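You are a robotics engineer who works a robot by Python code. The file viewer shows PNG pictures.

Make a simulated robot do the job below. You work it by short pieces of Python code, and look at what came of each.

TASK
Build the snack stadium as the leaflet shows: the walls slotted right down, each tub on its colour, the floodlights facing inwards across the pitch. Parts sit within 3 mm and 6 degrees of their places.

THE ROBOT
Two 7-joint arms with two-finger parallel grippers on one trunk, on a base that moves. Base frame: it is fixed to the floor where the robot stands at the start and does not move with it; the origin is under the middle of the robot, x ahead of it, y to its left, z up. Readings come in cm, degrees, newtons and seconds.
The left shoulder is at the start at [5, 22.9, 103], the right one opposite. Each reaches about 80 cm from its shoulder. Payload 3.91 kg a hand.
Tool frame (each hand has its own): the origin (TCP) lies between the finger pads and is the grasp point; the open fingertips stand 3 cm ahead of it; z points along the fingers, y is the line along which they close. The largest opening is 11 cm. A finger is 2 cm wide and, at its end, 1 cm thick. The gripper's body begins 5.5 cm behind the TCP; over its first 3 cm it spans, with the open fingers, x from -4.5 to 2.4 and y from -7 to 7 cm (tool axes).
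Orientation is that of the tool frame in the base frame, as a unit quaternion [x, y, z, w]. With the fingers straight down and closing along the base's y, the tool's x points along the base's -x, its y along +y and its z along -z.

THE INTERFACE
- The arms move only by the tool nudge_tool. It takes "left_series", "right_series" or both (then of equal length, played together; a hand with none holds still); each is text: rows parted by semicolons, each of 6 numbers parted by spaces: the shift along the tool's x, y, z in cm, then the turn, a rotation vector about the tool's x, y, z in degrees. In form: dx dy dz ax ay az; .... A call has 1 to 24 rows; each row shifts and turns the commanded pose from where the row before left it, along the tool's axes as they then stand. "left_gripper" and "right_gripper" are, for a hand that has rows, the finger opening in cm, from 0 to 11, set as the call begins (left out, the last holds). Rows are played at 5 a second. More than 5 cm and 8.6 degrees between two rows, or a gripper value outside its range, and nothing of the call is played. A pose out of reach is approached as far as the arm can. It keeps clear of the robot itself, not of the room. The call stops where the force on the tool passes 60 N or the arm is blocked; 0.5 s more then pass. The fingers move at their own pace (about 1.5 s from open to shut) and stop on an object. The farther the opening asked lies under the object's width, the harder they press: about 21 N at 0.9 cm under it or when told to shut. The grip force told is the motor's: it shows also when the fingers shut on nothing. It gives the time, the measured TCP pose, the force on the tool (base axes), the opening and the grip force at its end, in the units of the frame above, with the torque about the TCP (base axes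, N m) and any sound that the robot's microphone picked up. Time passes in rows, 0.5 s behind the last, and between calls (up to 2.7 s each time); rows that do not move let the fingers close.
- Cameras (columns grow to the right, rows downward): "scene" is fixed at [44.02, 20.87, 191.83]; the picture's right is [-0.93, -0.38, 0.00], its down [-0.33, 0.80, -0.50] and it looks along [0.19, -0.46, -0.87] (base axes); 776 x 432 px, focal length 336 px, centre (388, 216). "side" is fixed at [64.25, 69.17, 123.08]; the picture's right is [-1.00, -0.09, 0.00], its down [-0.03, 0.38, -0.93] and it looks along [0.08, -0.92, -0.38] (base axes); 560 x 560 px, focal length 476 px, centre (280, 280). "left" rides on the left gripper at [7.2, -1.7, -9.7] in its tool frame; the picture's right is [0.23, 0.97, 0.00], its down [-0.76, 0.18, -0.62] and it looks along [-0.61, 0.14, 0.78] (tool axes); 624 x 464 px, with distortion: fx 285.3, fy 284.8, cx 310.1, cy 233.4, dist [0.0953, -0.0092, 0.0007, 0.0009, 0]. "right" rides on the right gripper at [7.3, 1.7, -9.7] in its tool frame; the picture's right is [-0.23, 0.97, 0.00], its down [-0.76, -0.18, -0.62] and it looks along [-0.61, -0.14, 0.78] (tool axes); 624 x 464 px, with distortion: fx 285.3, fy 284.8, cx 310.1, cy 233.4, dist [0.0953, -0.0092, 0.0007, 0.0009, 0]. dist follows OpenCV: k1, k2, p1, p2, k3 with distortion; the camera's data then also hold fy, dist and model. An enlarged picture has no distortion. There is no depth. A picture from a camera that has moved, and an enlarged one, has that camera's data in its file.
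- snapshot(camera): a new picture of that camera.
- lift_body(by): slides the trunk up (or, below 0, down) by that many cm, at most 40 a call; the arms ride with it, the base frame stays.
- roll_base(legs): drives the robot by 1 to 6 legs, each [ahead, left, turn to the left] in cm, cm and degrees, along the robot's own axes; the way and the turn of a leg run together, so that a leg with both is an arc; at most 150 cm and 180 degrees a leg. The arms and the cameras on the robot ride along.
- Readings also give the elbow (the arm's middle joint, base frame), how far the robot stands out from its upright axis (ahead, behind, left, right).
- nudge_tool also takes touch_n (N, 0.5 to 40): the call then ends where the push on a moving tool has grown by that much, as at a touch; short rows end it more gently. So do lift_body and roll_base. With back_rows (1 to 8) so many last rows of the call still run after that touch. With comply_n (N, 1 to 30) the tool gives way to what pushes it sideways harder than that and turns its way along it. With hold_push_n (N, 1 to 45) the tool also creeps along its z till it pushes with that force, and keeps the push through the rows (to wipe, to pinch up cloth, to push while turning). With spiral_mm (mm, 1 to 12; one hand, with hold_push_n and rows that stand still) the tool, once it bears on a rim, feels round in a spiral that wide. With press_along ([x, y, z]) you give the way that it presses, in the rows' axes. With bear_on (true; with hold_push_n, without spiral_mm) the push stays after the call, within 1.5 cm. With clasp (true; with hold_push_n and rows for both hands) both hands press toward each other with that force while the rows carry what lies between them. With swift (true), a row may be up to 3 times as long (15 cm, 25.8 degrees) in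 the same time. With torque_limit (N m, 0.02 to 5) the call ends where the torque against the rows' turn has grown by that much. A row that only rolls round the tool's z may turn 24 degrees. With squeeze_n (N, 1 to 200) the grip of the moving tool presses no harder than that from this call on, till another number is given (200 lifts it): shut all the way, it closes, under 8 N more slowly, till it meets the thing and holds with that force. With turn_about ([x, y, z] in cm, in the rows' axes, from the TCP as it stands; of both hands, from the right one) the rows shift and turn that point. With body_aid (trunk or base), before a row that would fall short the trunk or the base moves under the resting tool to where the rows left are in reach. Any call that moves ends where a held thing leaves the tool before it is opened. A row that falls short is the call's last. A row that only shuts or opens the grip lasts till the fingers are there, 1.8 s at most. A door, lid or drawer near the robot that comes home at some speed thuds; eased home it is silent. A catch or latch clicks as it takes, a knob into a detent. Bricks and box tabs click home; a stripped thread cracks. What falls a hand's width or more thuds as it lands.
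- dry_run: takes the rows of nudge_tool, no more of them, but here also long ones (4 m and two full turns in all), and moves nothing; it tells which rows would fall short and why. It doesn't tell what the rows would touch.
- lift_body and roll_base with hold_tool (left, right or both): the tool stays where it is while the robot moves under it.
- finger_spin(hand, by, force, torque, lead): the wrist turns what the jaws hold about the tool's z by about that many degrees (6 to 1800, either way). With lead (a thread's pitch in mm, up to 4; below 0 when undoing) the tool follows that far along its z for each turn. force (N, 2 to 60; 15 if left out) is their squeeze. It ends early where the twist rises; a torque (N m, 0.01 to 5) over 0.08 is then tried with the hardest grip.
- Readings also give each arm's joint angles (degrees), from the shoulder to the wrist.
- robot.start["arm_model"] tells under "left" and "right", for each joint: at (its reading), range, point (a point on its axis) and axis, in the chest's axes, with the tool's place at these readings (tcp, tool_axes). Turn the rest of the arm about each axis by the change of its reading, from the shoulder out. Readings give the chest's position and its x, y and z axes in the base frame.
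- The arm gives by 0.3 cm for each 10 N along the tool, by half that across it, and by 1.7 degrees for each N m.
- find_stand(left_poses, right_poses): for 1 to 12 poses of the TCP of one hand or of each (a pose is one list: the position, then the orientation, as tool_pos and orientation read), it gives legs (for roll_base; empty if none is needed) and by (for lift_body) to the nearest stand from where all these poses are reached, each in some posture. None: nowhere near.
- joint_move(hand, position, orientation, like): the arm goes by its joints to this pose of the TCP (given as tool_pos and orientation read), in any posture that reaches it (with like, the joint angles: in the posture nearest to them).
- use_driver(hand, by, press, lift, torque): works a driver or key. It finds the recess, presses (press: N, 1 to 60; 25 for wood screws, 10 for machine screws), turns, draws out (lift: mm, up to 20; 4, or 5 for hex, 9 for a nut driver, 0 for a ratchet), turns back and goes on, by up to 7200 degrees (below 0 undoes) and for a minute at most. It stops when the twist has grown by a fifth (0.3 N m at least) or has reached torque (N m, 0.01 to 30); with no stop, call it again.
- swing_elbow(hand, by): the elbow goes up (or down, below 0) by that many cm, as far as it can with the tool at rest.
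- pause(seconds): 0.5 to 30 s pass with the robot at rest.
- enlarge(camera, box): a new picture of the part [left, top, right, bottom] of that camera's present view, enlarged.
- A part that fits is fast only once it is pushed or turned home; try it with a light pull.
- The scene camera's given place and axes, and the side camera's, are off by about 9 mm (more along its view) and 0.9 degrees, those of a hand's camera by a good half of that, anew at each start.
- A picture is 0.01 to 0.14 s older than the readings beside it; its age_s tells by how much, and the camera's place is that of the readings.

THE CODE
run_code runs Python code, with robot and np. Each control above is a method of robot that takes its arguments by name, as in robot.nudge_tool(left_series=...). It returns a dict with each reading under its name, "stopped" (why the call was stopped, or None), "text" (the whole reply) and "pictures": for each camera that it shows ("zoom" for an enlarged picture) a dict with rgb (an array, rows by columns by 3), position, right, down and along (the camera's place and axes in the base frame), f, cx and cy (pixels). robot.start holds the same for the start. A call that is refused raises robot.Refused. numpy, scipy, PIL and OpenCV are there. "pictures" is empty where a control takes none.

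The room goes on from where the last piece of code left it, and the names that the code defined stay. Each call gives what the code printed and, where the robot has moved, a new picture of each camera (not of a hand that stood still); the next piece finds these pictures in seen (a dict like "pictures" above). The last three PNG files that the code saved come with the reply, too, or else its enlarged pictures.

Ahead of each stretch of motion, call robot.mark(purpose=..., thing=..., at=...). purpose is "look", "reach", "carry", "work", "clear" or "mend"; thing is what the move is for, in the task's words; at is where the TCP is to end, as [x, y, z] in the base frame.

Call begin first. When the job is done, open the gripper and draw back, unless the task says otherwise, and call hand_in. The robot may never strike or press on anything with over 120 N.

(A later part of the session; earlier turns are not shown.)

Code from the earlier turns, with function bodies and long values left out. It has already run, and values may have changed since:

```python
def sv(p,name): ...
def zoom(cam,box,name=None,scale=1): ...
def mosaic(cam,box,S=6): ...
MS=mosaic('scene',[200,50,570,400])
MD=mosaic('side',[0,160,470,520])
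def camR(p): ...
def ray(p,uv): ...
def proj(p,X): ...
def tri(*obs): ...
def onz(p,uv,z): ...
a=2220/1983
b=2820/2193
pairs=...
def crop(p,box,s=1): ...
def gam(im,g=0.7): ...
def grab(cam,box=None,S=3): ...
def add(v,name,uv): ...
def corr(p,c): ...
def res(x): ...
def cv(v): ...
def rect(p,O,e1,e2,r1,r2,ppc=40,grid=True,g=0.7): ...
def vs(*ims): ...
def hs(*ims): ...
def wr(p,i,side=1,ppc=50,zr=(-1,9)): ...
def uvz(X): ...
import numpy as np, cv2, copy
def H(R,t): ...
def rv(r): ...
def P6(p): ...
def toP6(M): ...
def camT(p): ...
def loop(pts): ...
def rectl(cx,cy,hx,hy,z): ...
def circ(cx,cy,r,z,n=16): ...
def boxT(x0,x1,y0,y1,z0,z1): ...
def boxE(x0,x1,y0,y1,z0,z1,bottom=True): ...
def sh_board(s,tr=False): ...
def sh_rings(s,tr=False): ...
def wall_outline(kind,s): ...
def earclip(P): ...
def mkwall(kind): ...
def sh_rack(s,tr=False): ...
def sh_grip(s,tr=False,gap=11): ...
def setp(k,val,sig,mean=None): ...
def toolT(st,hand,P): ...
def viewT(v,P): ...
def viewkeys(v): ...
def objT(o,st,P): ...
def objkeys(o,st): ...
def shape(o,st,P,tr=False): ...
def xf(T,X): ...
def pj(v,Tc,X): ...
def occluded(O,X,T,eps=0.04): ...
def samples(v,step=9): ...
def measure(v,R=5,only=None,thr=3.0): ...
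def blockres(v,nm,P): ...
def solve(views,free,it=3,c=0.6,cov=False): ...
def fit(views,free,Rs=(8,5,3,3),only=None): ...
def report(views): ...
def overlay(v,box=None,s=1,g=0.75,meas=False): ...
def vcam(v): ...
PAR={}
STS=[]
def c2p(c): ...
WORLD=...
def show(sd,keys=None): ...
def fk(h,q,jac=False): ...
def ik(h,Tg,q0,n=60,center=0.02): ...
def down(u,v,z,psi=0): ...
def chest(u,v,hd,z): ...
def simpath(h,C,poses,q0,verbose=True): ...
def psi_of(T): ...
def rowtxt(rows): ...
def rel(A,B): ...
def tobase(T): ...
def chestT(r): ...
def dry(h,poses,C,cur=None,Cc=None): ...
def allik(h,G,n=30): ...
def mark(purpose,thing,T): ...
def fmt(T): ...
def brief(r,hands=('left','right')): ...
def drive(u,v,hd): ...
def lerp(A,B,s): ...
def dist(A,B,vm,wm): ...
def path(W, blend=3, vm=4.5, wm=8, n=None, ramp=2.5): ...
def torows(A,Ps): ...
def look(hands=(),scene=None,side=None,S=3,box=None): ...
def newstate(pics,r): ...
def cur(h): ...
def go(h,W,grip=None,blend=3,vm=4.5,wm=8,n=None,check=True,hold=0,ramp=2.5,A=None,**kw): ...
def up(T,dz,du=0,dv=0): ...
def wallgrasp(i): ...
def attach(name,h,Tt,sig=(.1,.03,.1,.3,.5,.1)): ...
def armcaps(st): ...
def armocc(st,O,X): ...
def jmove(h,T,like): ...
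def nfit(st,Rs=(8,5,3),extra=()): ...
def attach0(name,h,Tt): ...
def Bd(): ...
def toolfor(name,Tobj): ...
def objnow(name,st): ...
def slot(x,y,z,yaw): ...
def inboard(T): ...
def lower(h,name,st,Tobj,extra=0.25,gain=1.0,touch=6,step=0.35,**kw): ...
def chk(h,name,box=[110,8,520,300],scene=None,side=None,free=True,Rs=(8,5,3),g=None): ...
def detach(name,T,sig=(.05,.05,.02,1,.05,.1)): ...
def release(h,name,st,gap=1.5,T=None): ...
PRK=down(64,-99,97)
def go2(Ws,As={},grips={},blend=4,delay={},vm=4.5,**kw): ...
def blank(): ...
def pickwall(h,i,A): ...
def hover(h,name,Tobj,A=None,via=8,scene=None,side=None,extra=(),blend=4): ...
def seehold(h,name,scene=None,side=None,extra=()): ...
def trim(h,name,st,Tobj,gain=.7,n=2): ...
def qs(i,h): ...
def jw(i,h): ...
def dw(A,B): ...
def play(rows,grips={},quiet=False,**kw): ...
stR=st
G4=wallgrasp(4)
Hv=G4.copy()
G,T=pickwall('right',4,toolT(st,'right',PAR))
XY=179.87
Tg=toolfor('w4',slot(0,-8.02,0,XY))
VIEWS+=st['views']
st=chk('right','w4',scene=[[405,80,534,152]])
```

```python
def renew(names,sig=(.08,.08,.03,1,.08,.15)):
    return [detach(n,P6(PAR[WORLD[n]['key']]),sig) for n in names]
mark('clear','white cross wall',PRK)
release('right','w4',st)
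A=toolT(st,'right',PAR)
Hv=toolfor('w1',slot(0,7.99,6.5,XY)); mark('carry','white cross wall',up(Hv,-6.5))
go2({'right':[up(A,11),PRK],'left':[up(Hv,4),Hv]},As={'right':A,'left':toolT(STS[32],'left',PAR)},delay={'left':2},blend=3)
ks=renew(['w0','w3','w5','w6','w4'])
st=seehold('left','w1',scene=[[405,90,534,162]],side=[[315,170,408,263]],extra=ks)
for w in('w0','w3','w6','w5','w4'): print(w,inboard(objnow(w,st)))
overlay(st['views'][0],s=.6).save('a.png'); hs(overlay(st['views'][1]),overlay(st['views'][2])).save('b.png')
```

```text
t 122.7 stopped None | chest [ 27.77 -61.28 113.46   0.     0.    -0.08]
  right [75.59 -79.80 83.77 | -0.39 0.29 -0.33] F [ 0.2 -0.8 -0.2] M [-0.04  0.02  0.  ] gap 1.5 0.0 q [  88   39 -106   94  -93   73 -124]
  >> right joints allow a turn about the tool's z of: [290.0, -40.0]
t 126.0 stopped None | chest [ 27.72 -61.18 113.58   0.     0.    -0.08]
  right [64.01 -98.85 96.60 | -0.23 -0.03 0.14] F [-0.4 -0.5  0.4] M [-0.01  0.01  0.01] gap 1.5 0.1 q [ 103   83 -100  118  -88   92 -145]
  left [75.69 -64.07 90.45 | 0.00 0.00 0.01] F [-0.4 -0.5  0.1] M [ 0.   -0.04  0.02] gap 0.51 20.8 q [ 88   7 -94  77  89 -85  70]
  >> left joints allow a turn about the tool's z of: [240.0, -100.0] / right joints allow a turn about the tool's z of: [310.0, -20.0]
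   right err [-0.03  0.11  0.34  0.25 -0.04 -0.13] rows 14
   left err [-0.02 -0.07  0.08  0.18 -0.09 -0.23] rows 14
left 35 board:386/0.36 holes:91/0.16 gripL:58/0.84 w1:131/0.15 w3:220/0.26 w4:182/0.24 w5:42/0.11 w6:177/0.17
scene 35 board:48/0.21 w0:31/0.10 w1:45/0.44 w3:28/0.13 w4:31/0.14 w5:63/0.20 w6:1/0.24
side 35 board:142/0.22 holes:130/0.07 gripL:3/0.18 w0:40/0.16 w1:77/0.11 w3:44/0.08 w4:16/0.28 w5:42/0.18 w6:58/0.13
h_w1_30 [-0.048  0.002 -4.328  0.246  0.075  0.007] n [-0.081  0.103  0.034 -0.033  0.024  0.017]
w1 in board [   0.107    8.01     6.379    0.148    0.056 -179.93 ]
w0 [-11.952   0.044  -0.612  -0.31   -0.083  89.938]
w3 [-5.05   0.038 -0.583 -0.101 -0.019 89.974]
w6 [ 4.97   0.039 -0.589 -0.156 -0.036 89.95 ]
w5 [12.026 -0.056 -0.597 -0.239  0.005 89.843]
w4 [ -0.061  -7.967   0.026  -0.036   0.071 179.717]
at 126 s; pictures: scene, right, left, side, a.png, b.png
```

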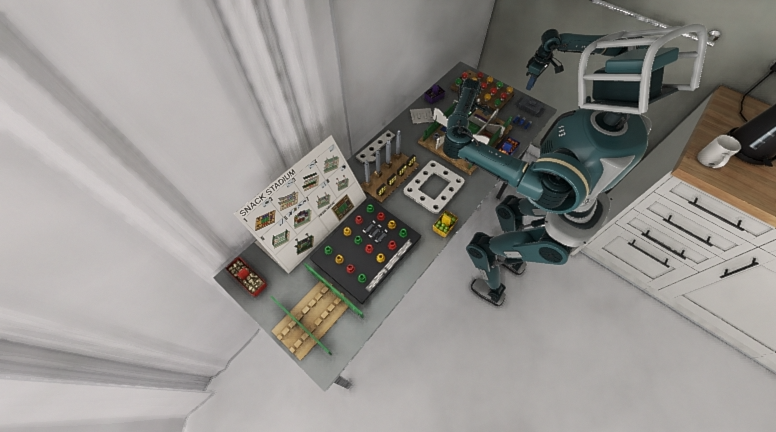

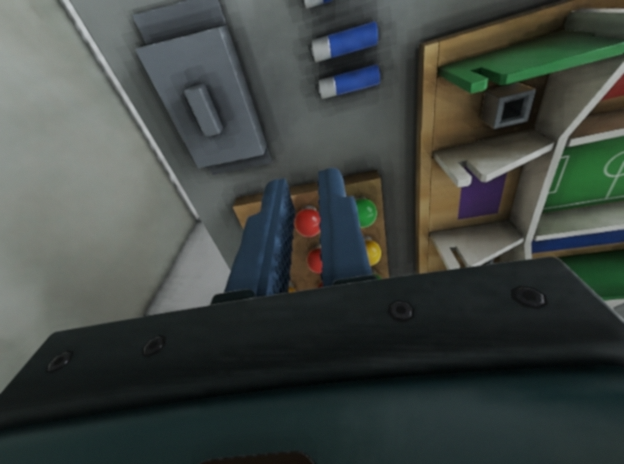

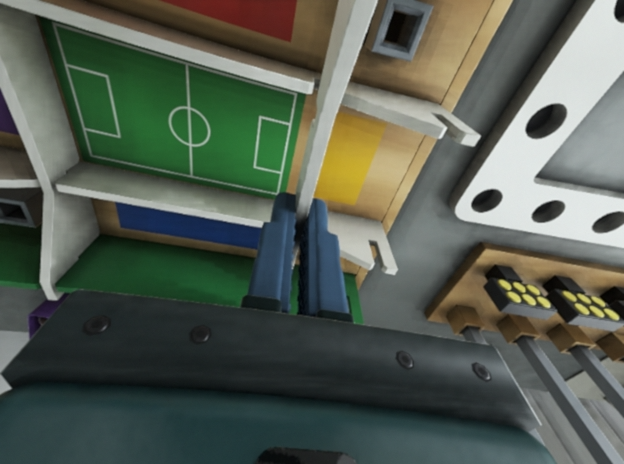

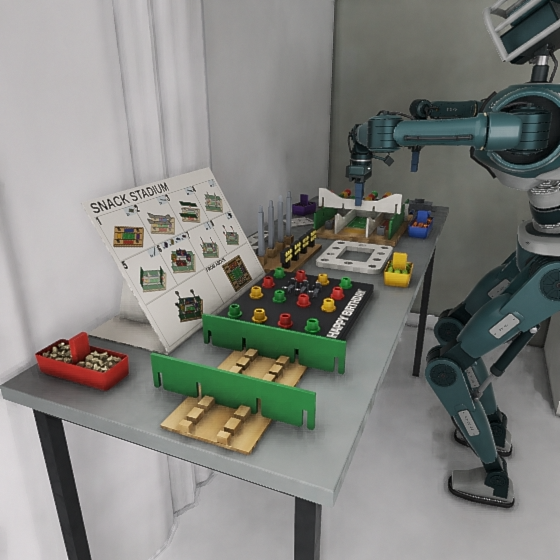

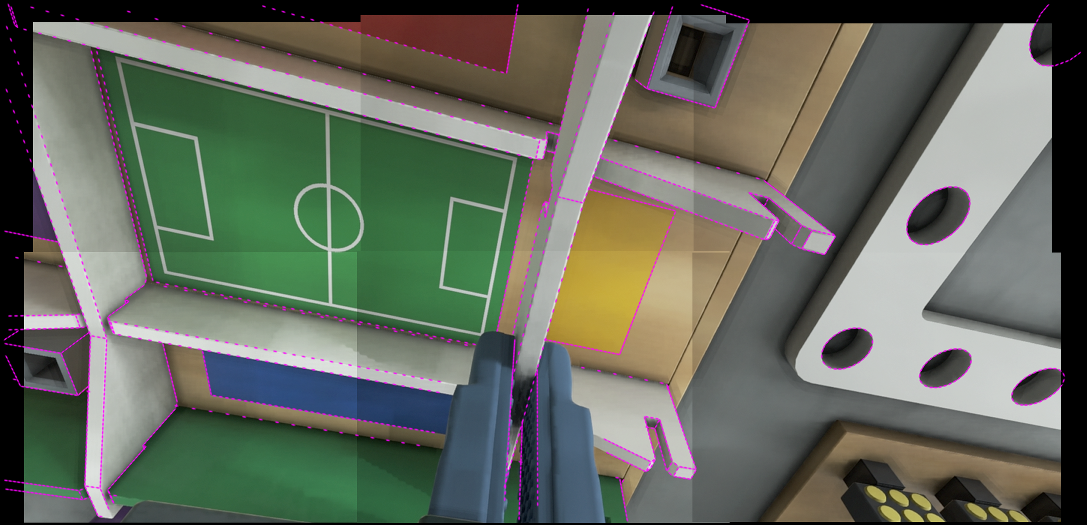

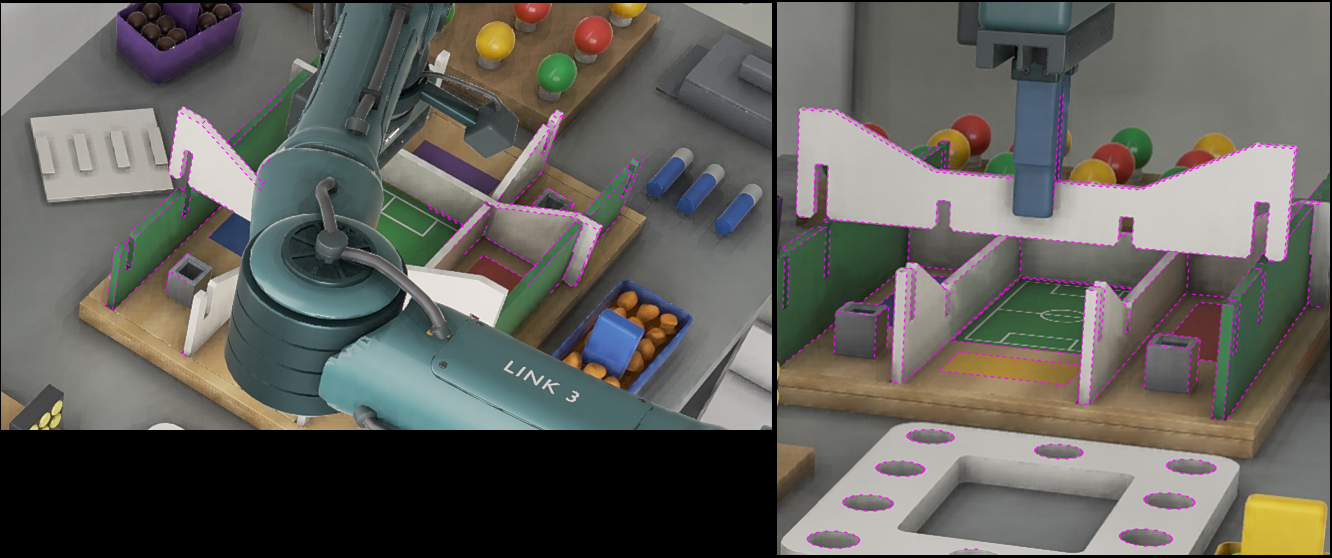

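```python
lower('left','w1',st,slot(-.01,8.015,0,179.83),gain=.55,step=.45,touch=9,extra=.3)
st=chk('left','w1',side=[[315,170,408,263]]); overlay(st['views'][1],s=1.3).save('a.png')
```

```text
t 129.3 stopped None | chest [ 27.76 -61.14 113.71  -0.01  -0.04  -0.08]
  left [75.39 -64.01 83.93 | 0.11 0.02 -0.56] F [0.4 1.2 6.7] M [ 0.03 -0.01  0.01] gap 0.51 21.3 q [ 82   6 -98  74  84 -79  69]
  >> left joints allow a turn about the tool's z of: [240.0, -100.0]
left 36 board:237/0.55 holes:7/0.70 gripL:60/1.05 w1:130/0.16 w3:51/1.38 w6:52/1.00
side 36 board:102/0.31 holes:130/0.08 gripL:3/0.24 w0:17/1.93 w1:32/0.13 w3:61/1.58 w4:16/0.78 w5:43/2.65 w6:52/1.56
h_w1_36 [-0.049 -0.003 -4.381  0.261 -0.093  0.057] n [-0.038  0.021 -0.029  0.157 -0.096  0.009]
w1 in board [ -0.131   8.012   0.02    0.346   0.015 179.592]
at 129 s; pictures: scene, left, side, a.png
```

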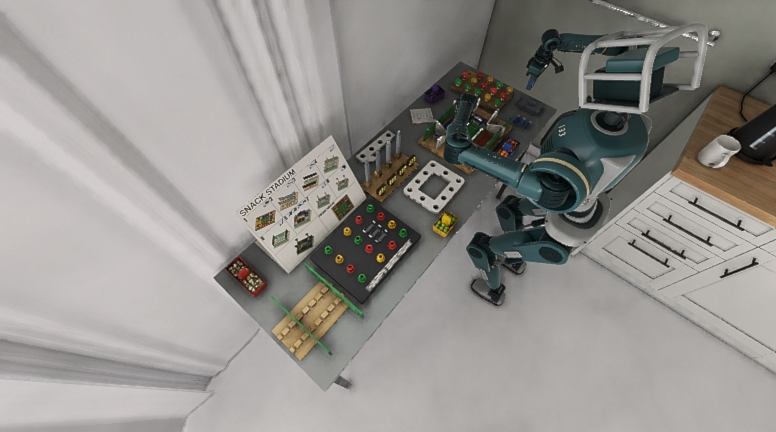

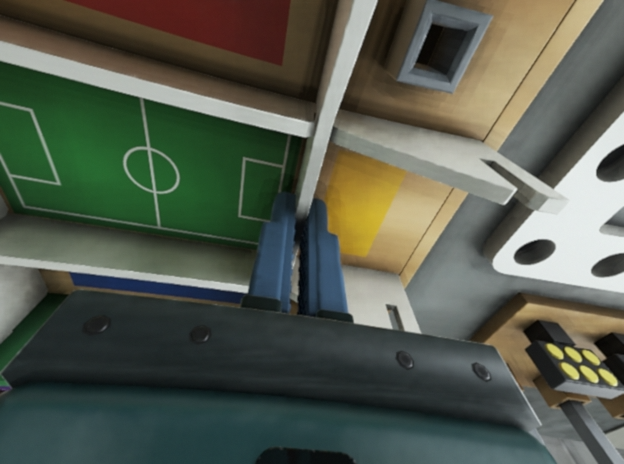

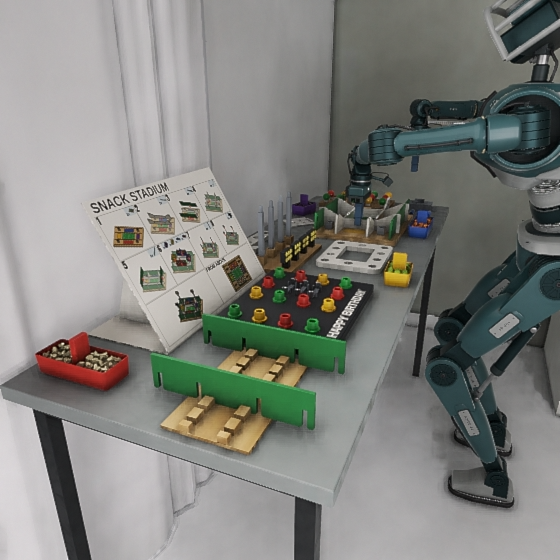

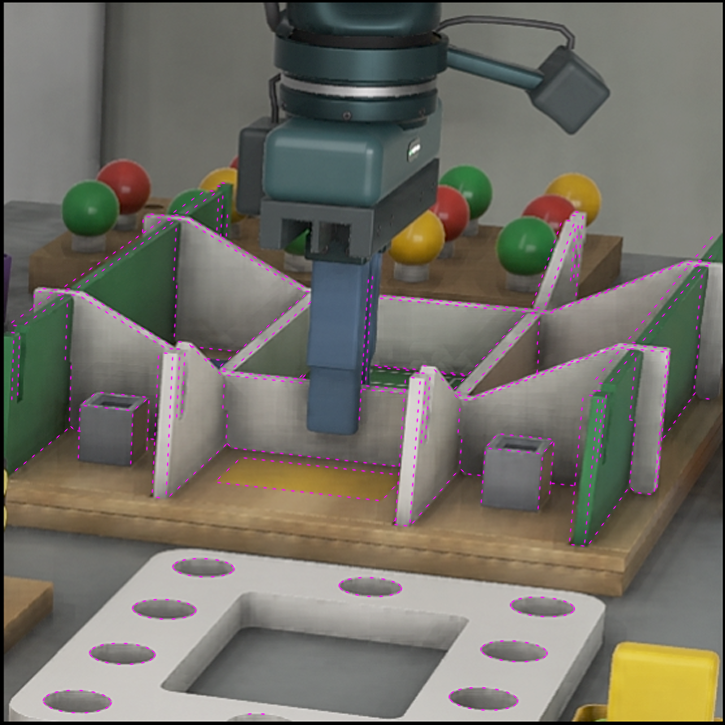

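```python
Tp=down(70,-43.3,94.5); mark('clear','white cross wall',Tp)
release('left','w1',st)
A=toolT(st,'left',PAR)
go('left',[up(A,10.5),Tp],A=A,blend=3)
mark('reach','green end wall',wallgrasp(2))
r=drive(28,16,0)
built=['w0','w3','w6','w5','w4','w1']; ks=renew(built)
st=look(('left','right'),scene=[[405,85,534,157]])
nfit(st,(10,6,4,3),ks); report(st['views']); VIEWS+=st['views']
for w in built: print(w,inboard(objnow(w,st)))
print(fmt(toolT(st,'left',PAR)),fmt(wallgrasp(2))); stR=st
overlay(st['views'][2],s=1.5).save('b.png')
```

```text
t 130.2 stopped None | chest [ 27.82 -61.16 113.7    0.     0.    -0.08]
  left [75.39 -64.01 83.93 | 0.11 0.02 -0.56] F [0.1 0.3 0.1] M [-0.02 -0.01 -0.01] gap 1.49 0.1 q [ 82   6 -98  75  84 -79  69]
  >> left joints allow a turn about the tool's z of: [240.0, -100.0]
t 132.5 stopped None | chest [ 27.77 -61.28 113.44   0.     0.    -0.08]
  left [69.91 -43.17 94.36 | 0.36 -0.06 0.12] F [ 0.1  0.3 -0.3] M [-0.03 -0.02 -0.04] gap 1.49 0.0 q [ 91  47 -91 112  90 -90  65]
  >> left joints allow a turn about the tool's z of: [230.0, -100.0]
  now [69.92 -43.17 94.34 | 0.36 0.02 0.05] err(tool) [ 0.082  0.131  0.163 -0.364  0.02  -0.054] rows 9
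leg [0.2, 77.3, 0.1]
t 139.4 stopped None | chest [ 27.57  15.42 113.31  -0.03   0.     0.52]
  left [69.68 33.82 94.24 | 0.47 -0.05 0.70] F [-0.5 -0.7 -0.7] M [-0.03  0.04 -0.01] gap 1.49 0.0 q [ 91  47 -91 112  90 -90  65]
  right [64.35 -22.15 96.60 | -0.32 -0.16 0.82] F [ 0.2 -0.9  0.4] M [0.04 0.   0.02] gap 1.5 0.1 q [ 103   83 -100  118  -87   92 -145]
left 37 rings:4/0.29 gripL:87/1.23 w2:76/0.35 w7:122/0.15
right 37 board:47/0.26 rings:131/0.12 holes:144/0.14 gripR:89/0.40 w1:16/0.19 w3:21/0.08 w6:13/0.11
scene 37 board:152/0.11 w0:50/0.19 w1:88/0.26 w3:65/0.20 w4:81/0.24 w5:102/0.14 w6:87/0.17
w0 [-12.031   0.054  -0.614  -2.231  -0.056  90.01 ]
w3 [-5.041  0.044 -0.581 -1.242  0.005 89.984]
w6 [ 4.964  0.021 -0.584 -1.309 -0.011 89.982]
w5 [11.986 -0.062 -0.598 -2.155  0.043 90.01 ]
w4 [ -0.11   -7.962   0.027   0.11    0.067 179.759]
w1 [ -0.106   8.022   0.014  -0.096   0.004 179.6  ]
[69.66 33.83 94.30 | 0.40 -0.01 0.66] [70.05 34.15 85.10 | 0.00 0.00 -0.07]
at 139 s; pictures: scene, right, left, side, b.png
```

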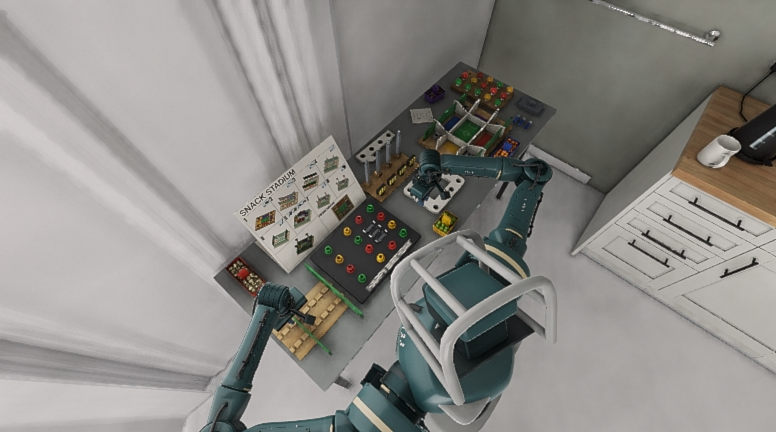

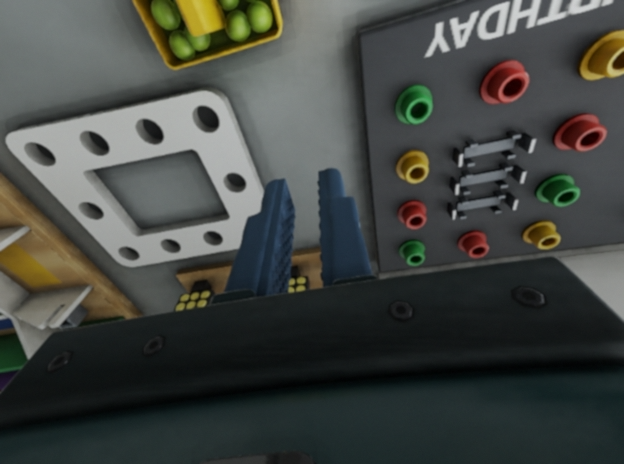

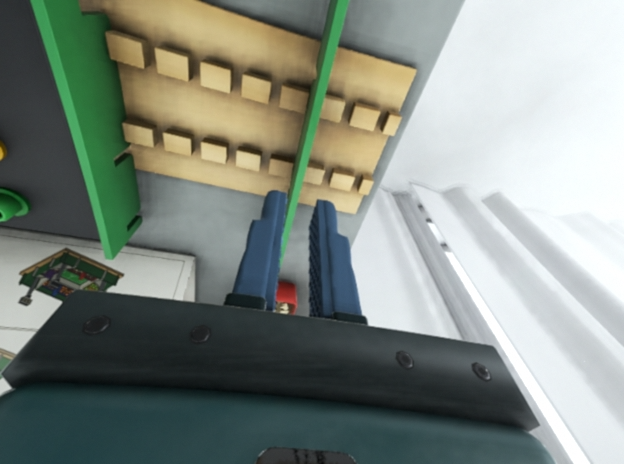

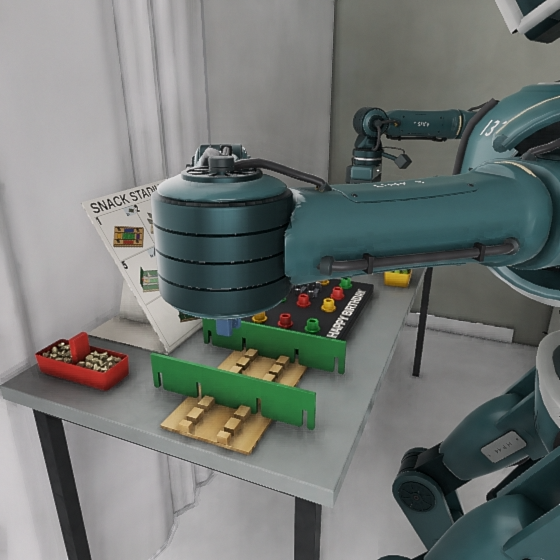

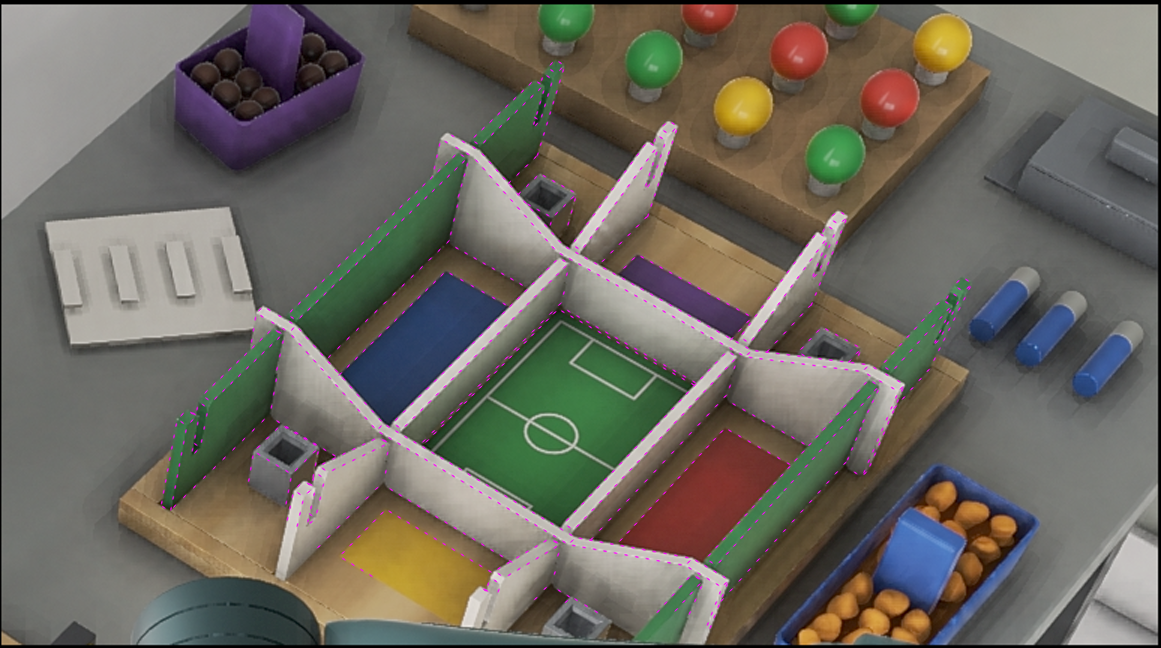

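```python
G,T=pickwall('left',2,toolT(st,'left',PAR))
G7=wallgrasp(7); Hv=G7.copy(); Hv[2,3]=91
mark('reach','green end wall',G7)
go2({'left':[up(G,11),down(67,48,97.5)],'right':[up(Hv,3),Hv]},As={'left':lerp(T,G,.5),'right':toolT(stR,'right',PAR)},blend=3)
st=look(('right',)); nfit(st); report(st['views']); VIEWS+=st['views']
G,T=pickwall('right',7,toolT(st,'right',PAR))
```

```text
t 141.0 stopped None | chest [ 27.69  15.19 113.38   0.     0.     0.52]
  left [70.15 34.06 85.27 | -0.08 -0.24 -0.22] F [-0.1  0.9  0.7] M [ 0.   -0.01  0.01] gap 1.49 0.1 q [ 81  46 -95 108  80 -81  63]
  >> left joints allow a turn about the tool's z of: [230.0, -110.0]
  now [70.12 34.15 85.16 | -0.02 -0.20 -0.19] err(tool) [-0.07  -0.003 -0.06   0.024 -0.202  0.123] rows 6
grasp err [-0.061 -0.047 -0.07   0.019 -0.201  0.113]
left 38 gripL:83/0.94 w2:68/0.62
t 141.5 stopped None | chest [ 27.69  15.19 113.38   0.     0.     0.52]
  left [70.15 34.07 85.28 | -0.08 -0.24 -0.22] F [ 0.3 -0.   1.1] M [ 0.02  0.02 -0.02] gap 0.5 21.0 q [ 81  46 -95 108  80 -81  63]
  >> left joints allow a turn about the tool's z of: [230.0, -110.0]
h_w2_39 [ 0.084  0.    -6.52   0.    -0.183  0.   ]
t 144.3 stopped None | chest [ 27.64  15.35 113.44   0.     0.     0.52]
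  left [67.14 48.00 97.34 | 0.06 0.36 -0.22] F [-0.6 -0.3 -0.6] M [ 0.   -0.01 -0.02] gap 0.5 21.4 q [ 92  71 -87 115  93 -95  43]
  right [70.11 19.31 90.94 | 0.11 0.02 0.25] F [0.1 0.8 0.3] M [ 0.01 -0.01  0.01] gap 1.5 0.0 q [ 92   8 -99  90 -88  81 -98]
  >> left joints allow a turn about the tool's z of: [210.0, -120.0] / right joints allow a turn about the tool's z of: [270.0, -70.0]
   left err [-0.18 -0.    0.02 -0.04  0.34  0.24] rows 12
   right err [-0.06  0.17  0.06 -0.08 -0.03 -0.27] rows 12
right 39 rings:83/0.17 gripR:85/1.33 w7:44/0.31
t 145.6 stopped None | chest [ 27.64  15.35 113.44   0.     0.     0.52]
  right [70.06 18.88 85.09 | -0.05 0.34 -0.22] F [-0.2 -0.6 -0.4] M [-0.06  0.01 -0.01] gap 1.5 0.0 q [  87    8 -103   88  -93   77  -98]
  >> right joints allow a turn about the tool's z of: [270.0, -70.0]
  now [69.98 18.90 85.10 | -0.12 0.38 -0.27] err(tool) [ 0.05  -0.261  0.007  0.117  0.375  0.187] rows 4
grasp err [ 0.014 -0.265  0.004  0.12   0.366  0.236]
right 40 rings:18/0.11 gripR:78/1.09 w7:46/0.20
t 146.2 stopped None | chest [ 27.63  15.36 113.44  -0.01  -0.     0.52]
  right [69.98 18.91 85.07 | 0.06 0.36 -0.22] F [-0.1  1.7  0.8] M [ 0.05 -0.02 -0.02] gap 0.52 20.2 q [  87    8 -103   88  -93   76  -98]
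  >> right joints allow a turn about the tool's z of: [270.0, -70.0]
h_w7_41 [-0.054  0.    -6.445  0.     0.359  0.   ]
at 146 s; pictures: scene, right, left, side
```

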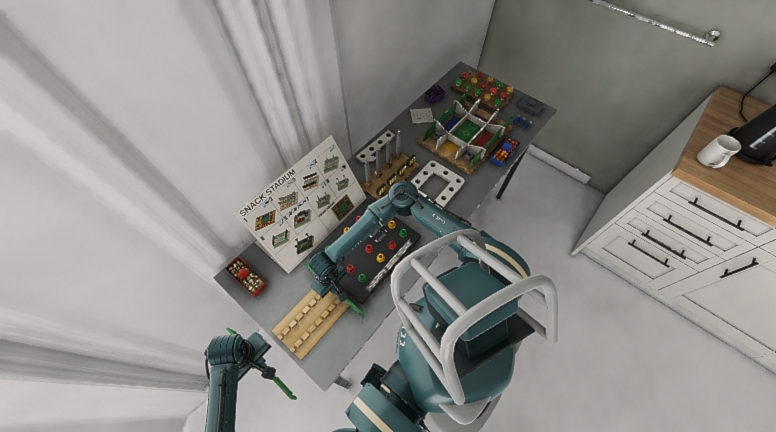

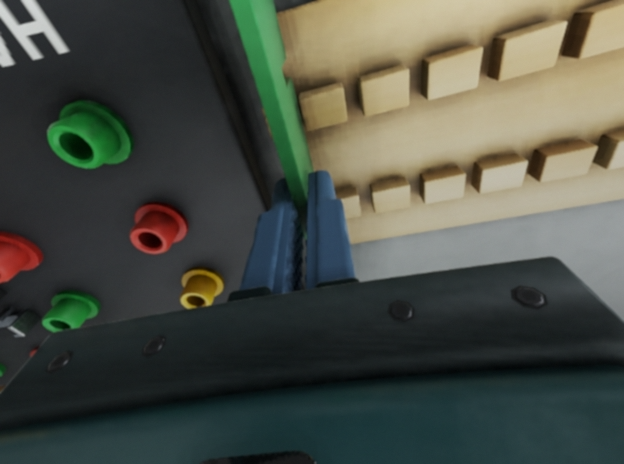

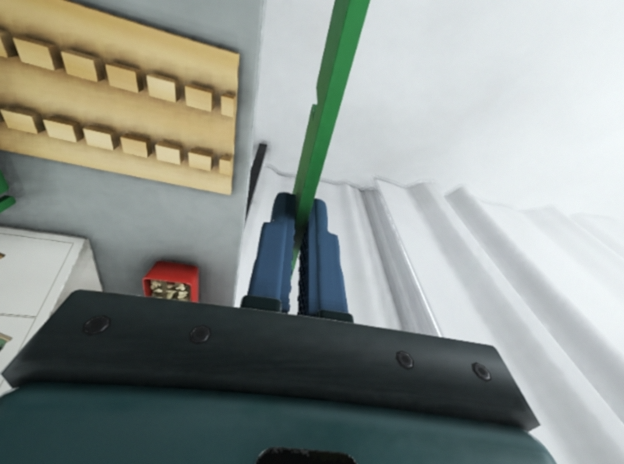

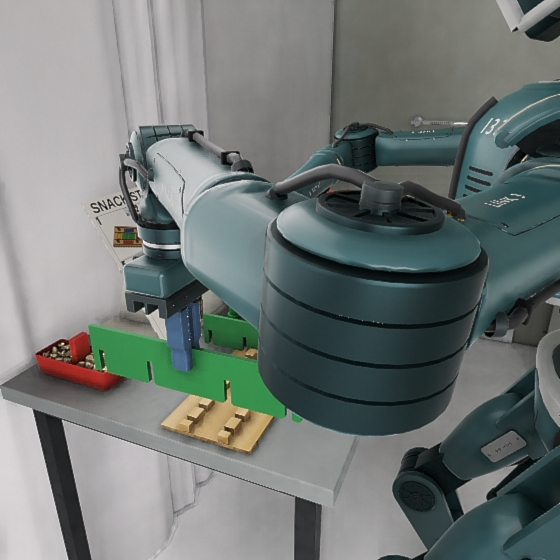

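```python
Tg=toolfor('w7',slot(0,-14.99,0,XY)); mark('carry','green end wall',Tg)
go('right',[up(G,9),up(G,12,1,-10)],A=lerp(T,G,.5),blend=3)
r=drive(28,-62,0)
st=look(('left','right'),scene=[[385,85,514,157]],side=[[285,160,450,245]])
nfit(st,(12,8,5,3),[WORLD['w2']['key'],WORLD['w7']['key']]+ks); VIEWS+=st['views']; report(st['views']); print(PAR[WORLD['w2']['key']],PAR[WORLD['w7']['key']])
stB=st
st=hover('right','w7',slot(-.04,-14.99,6.5,XY),via=4,blend=3,A=toolT(st,'right',PAR),scene=[[415,75,544,147]],side=[[320,165,413,258]],extra=ks)
for w in built: print(w,inboard(objnow(w,st)))
overlay(st['views'][0],s=.6).save('a.png'); hs(overlay(st['views'][1]),overlay(st['views'][2])).save('b.png')
```

```text
t 148.1 stopped None | chest [ 27.65  15.22 113.3   -0.01   0.     0.52]
  right [70.99 9.15 97.22 | -0.04 0.23 -0.22] F [0.1 0.  0.1] M [ 0.03 -0.01 -0.01] gap 0.49 20.9 q [  99   26  -96  101  -82   87 -105]
  >> right joints allow a turn about the tool's z of: [280.0, -60.0]
  now [70.94 9.20 97.16 | -0.03 0.21 -0.24] err(tool) [ 0.094  0.039 -0.058  0.032  0.209  0.161] rows 7
leg [-0.0, -77.2, -0.5]
t 155.0 stopped None | chest [ 28.25 -61.8  113.28   0.02   0.01   0.26]
  left [67.72 -29.42 97.46 | 0.17 0.38 -0.56] F [-0.  -0.5 -0.8] M [-0.02  0.06  0.  ] gap 0.5 21.3 q [ 92  71 -86 115  93 -95  43]
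  right [71.38 -68.14 96.95 | -0.13 0.10 -0.56] F [ 0.6 -0.2 -0.3] M [-0.01 -0.   -0.01] gap 0.49 20.9 q [  99   26  -96  101  -82   87 -105]
left 41 board:12/0.42 rings:185/0.21 holes:176/0.11 gripL:52/1.33 w2:77/0.17 w5:48/0.31 w6:21/0.21
right 41 board:460/0.24 holes:45/0.25 gripR:58/0.99 w0:95/0.25 w1:229/0.22 w3:272/0.31 w4:270/0.34 w5:45/0.43 w6:204/0.20 w7:70/0.17
scene 41 board:81/0.12 w0:41/0.27 w1:51/0.24 w3:60/0.18 w4:1/0.34 w5:39/0.12 w6:20/0.24 w7:121/0.31
side 41 board:93/0.29 holes:12/0.06 gripL:26/0.22 gripR:3/0.96 w0:17/0.20 w1:25/0.11 w2:123/0.27 w3:24/0.11 w4:1/0.28 w5:22/0.21 w6:17/0.09 w7:72/0.12
[ 0.068  0.    -6.572 -0.074 -0.213  0.006] [-0.077  0.032 -6.512 -0.126  0.29   0.35 ]
t 156.9 stopped None | chest [ 28.24 -61.68 113.55  -0.01   0.     0.26]
  right [75.47 -86.93 92.53 | -0.13 0.10 -0.56] F [-0.5  0.4 -0.8] M [-0.03  0.01 -0.01] gap 0.51 21.1 q [  94   52  -99  100  -88   84 -131]
  >> right joints allow a turn about the tool's z of: [300.0, -40.0]
  now [75.43 -86.94 92.44 | -0.15 0.14 -0.58] err(tool) [ 0.136 -0.105  0.205  0.01  -0.173  0.029] rows 7
right 42 board:250/0.27 gripR:60/1.83 w1:20/0.38 w3:94/0.24 w4:182/0.21 w5:16/0.14 w6:112/0.29 w7:49/1.61
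scene 42 board:96/0.09 w0:36/0.19 w1:26/0.23 w3:51/0.19 w4:83/0.22 w5:45/0.11 w6:53/0.17 w7:118/0.32
side 42 board:87/0.29 holes:96/0.09 gripL:26/0.21 gripR:2/0.64 w0:17/0.19 w1:24/0.11 w2:83/0.29 w3:24/0.16 w4:1/0.18 w5:9/0.21 w6:18/0.11 w7:59/0.18
h_w7_41 [-0.077  0.031 -6.506 -0.055  0.326  0.309] n [-0.067  0.126 -0.012 -0.046 -0.024 -0.043]
w7 in board [ -0.087 -14.964   6.312   0.036   0.233 179.844]
w0 [-12.009   0.029  -0.612  -2.366  -0.09   90.01 ]
w3 [-5.028  0.036 -0.578 -1.455 -0.002 90.002]
w6 [ 4.968  0.034 -0.585 -1.499 -0.06  90.022]
w5 [11.989 -0.049 -0.585 -2.364  0.004 90.072]
w4 [ -0.124  -7.952   0.046  -0.009   0.05  179.74 ]
w1 [ -0.123   8.032   0.032  -0.015  -0.02  179.606]
at 157 s; pictures: scene, right, left, side, a.png, b.png
```

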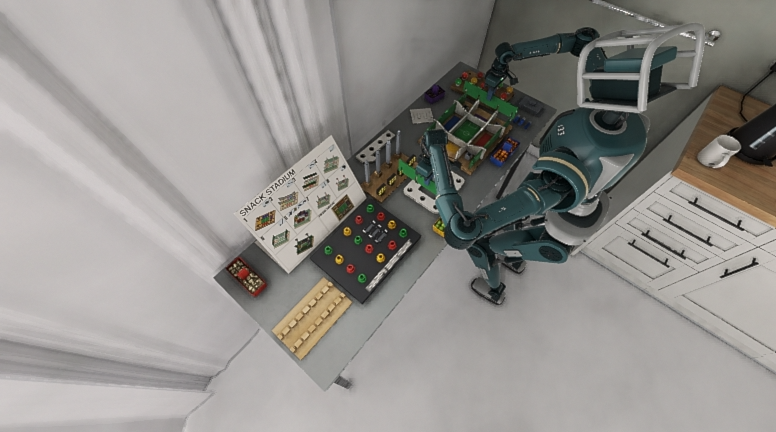

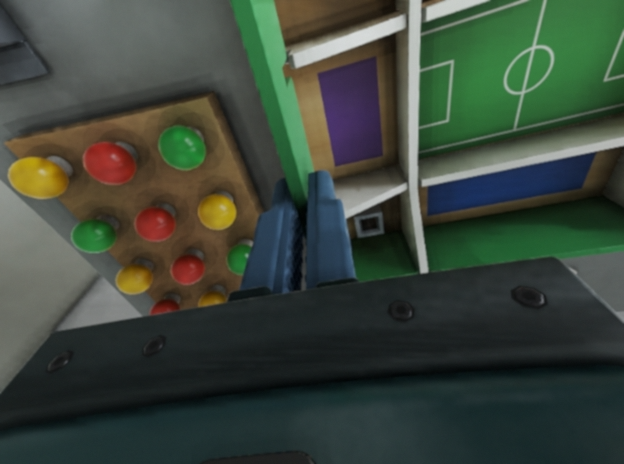

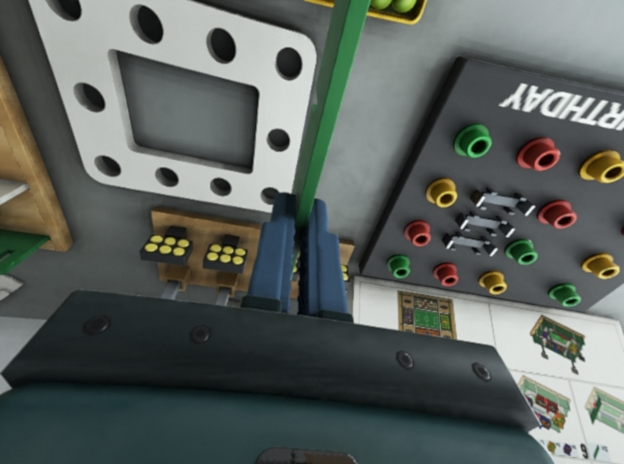

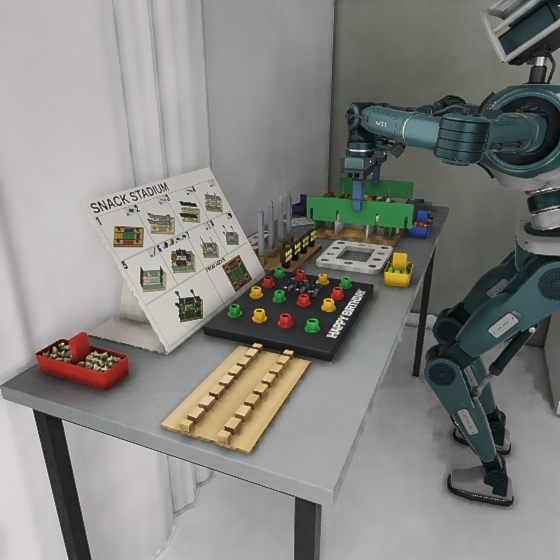

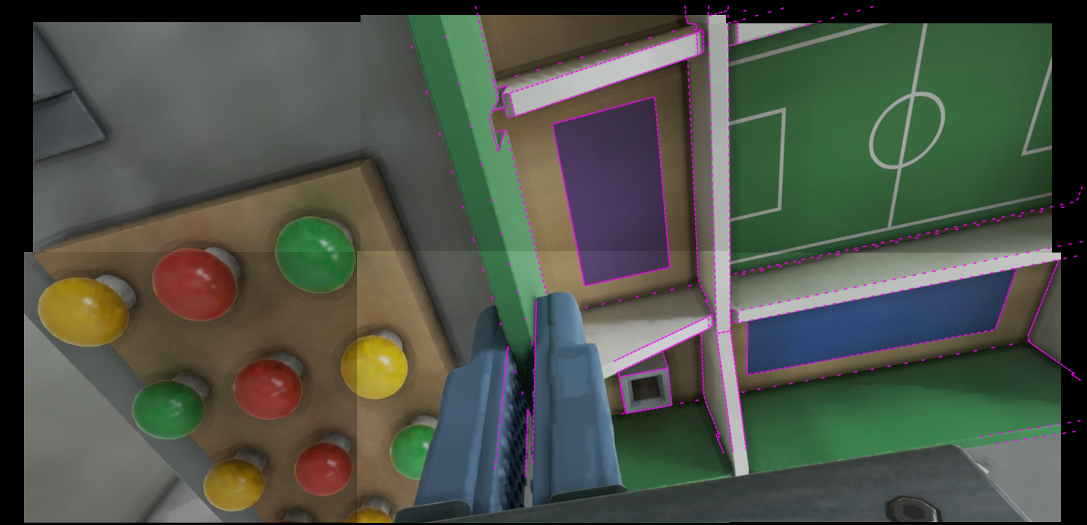

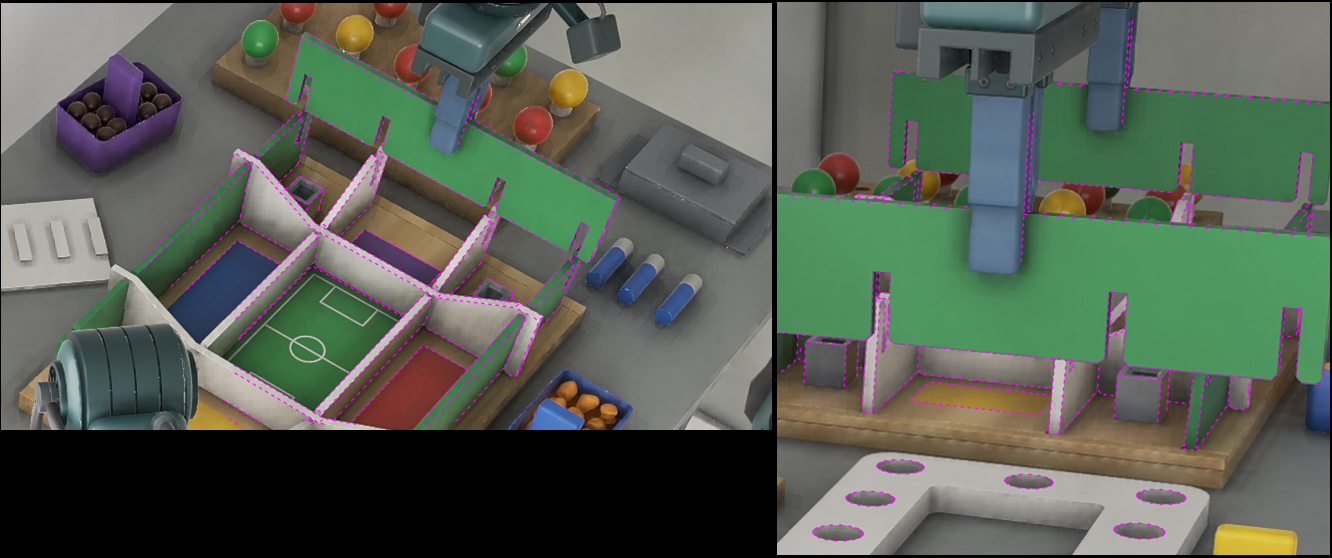

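```python
k='h_w7_b'; setp(k,PAR[WORLD['w7']['key']],(.1,.05,.1,.3,.5,.3)); WORLD['w7']=dict(WORLD['w7'],key=k); st['world']['w7']=dict(WORLD['w7'])
nfit(st,(6,4,3),[k]); report(st['views']); print(PAR[k],inboard(objnow('w7',st)))
e=inboard(objnow('w7',st))
if abs(e[1]+15)<.12 and abs(e[0]+.08)<.12 and abs(abs(e[5])-180)<.5:
    lower('right','w7',st,slot(-.04,-14.99,0,XY),gain=0,step=.45,touch=10,extra=.3)
    st=chk('right','w7',scene=[[415,75,544,147]]); overlay(st['views'][1],s=1.3).save('a.png')
```

```text
right 42 board:250/0.22 gripR:60/1.83 w1:20/0.49 w3:99/0.30 w4:184/0.26 w5:16/0.16 w6:113/0.30 w7:67/0.12
scene 42 board:96/0.09 w0:36/0.19 w1:29/0.21 w3:51/0.22 w4:83/0.22 w5:44/0.11 w6:53/0.18 w7:118/0.17
side 42 board:87/0.29 holes:96/0.09 gripL:26/0.20 gripR:2/0.51 w0:17/0.19 w1:24/0.12 w2:83/0.29 w3:23/0.17 w4:1/0.19 w5:9/0.22 w6:18/0.11 w7:59/0.16
[-0.078  0.003 -6.502 -0.379  0.319  0.116] [ -0.086 -14.932   6.322  -0.276   0.194 179.636]
t 160.5 stopped None | chest [ 28.22 -61.69 113.55  -0.01  -0.     0.26]
  right [75.58 -86.82 86.04 | -0.13 0.10 -0.56] F [-0.6  0.3  1.6] M [-0.01  0.08  0.07] gap 0.51 21.0 q [  87   50 -101   98  -94   77 -132]
  >> right joints allow a turn about the tool's z of: [300.0, -40.0]
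right 43 board:110/0.71 gripR:48/2.04 w3:118/0.98 w4:139/0.95 w6:63/0.36 w7:52/0.22
scene 43 board:89/0.11 w0:44/2.73 w1:30/0.24 w3:53/1.17 w4:82/0.31 w5:42/1.63 w6:48/1.26 w7:73/0.41
h_w7_43 [-0.089  0.014 -6.487 -0.302  0.07   0.12 ] n [ 0.085 -0.012 -0.05  -0.212 -0.062 -0.066]
w7 in board [ -0.129 -14.974  -0.023  -0.445   0.037 179.735]
at 161 s; pictures: scene, right, side, a.png
```

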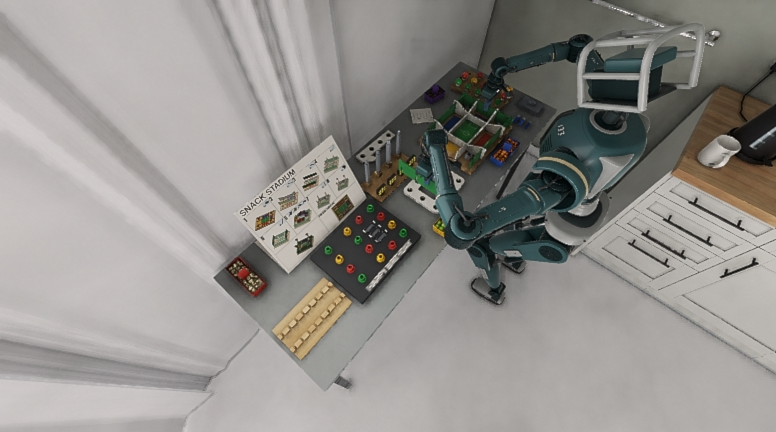

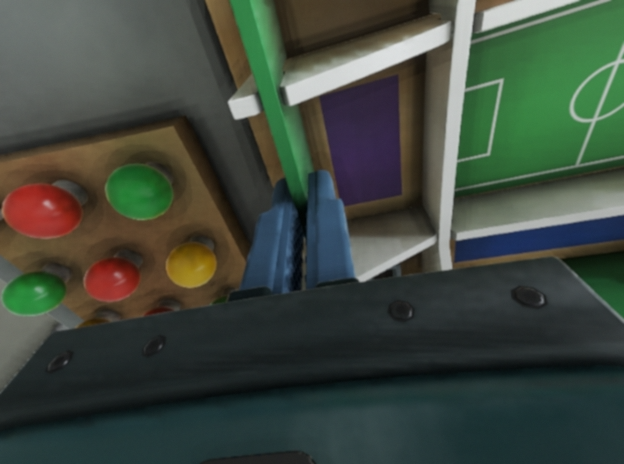

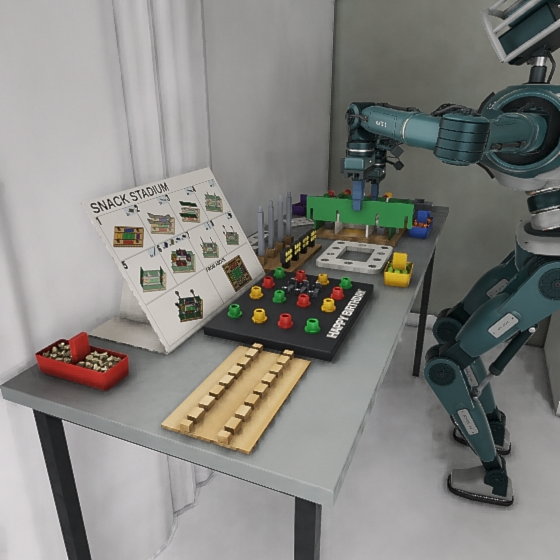

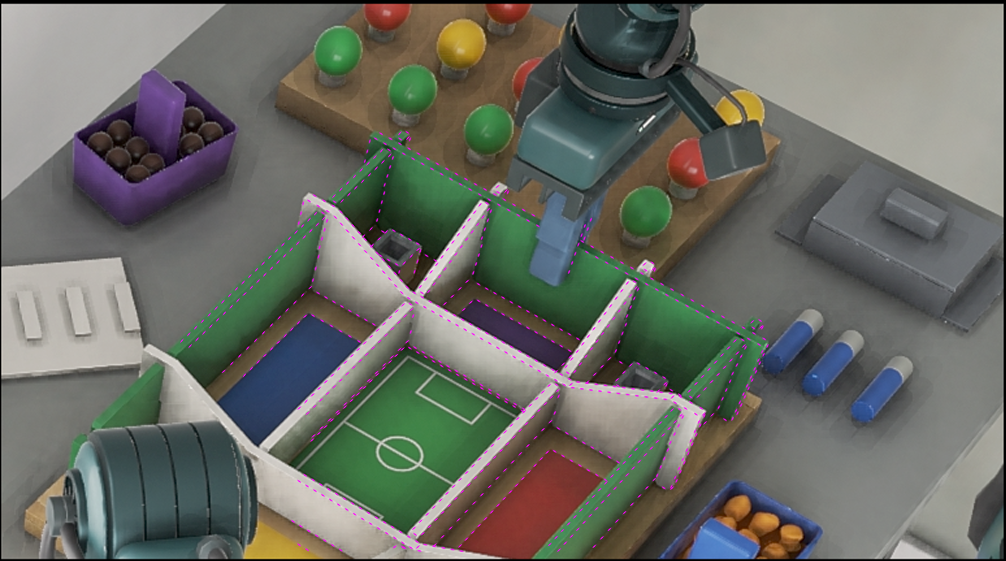

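```python
stW7=st
cS,cD=vcam(MS),vcam(MD)
def trT(u,v): return tri((cS,np.array(u)*a),(cD,np.array(v)*b))
for k in('tabBL','tabFR','yel','blue','purple','red','mast1','mast4','lamp1'): print(k,*trT(*pairs[k]))
print('red rim corner',trT((137,1170),(165,908)),'yel rim',trT((1312,980),(1917,538)))
E1,E2,E3=np.eye(3)
ims=[]
for c,r1,r2 in(((57,-73),(-9,9),(-5,5)),((56.7,-27.3),(-9,9),(-5,5)),((101,-83),(-9,9),(-7,7))):
    ims.append(rect(cS,[c[0],c[1],82.0],-E2,E1,r1,r2,40))
ims.append(rect(cS,[96.6,34.8,82.0],E1,E2,(-9,9),(-5,5),40))
hs(vs(ims[0],ims[1]),vs(ims[2],ims[3])).save('a.png')
vs(rect(cD,[96.6,34.8+2.8,77.8],-E1,E3,(-9,9),(-1,9),50),hs(rect(cD,[56.7,-27.3,77.8],-E1,E3,(-5,5),(-3,9),45),rect(cD,[57,-73,77.8],-E1,E3,(-5,5),(-3,9),45))).save('b.png')
hs(rect(cD,[91,-22.3+.6,77.8],-E1,E3,(-3,3),(0,19),55),rect(cD,[84.3,-22.3+2,77.8],-E1,E3,(-3,3),(0,9),55),rect(cS,[88,-32,84.2],E1,E2,(-8,8),(-14,14),38)).save('c.png')
```

```text
tabBL [107.282  42.961  78.005] 0.01252358157013313
tabFR [  50.984 -114.435   77.968] 0.010565262445631588
yel [ 56.151 -27.189  85.195] 0.14749406054773379
blue [ 56.587 -73.272  85.125] 0.014633692466592504
purple [101.237 -82.878  85.208] 0.0954402061816942
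red [96.813 35.1   85.254] 0.22977114133650373
mast1 [ 90.878 -22.128  94.803] 0.06557074268430682
mast4 [ 91.028 -41.512  94.742] 0.001032842879363098
lamp1 [ 84.046 -22.137  84.212] 0.10115813863521003
red rim corner (array([104.607,  37.766,  81.482]), np.float64(0.04287857717175607)) yel rim (array([ 53.073, -23.154,  81.524]), np.float64(0.5560507047453072))
at 161 s; pictures: a.png, b.png, c.png
```

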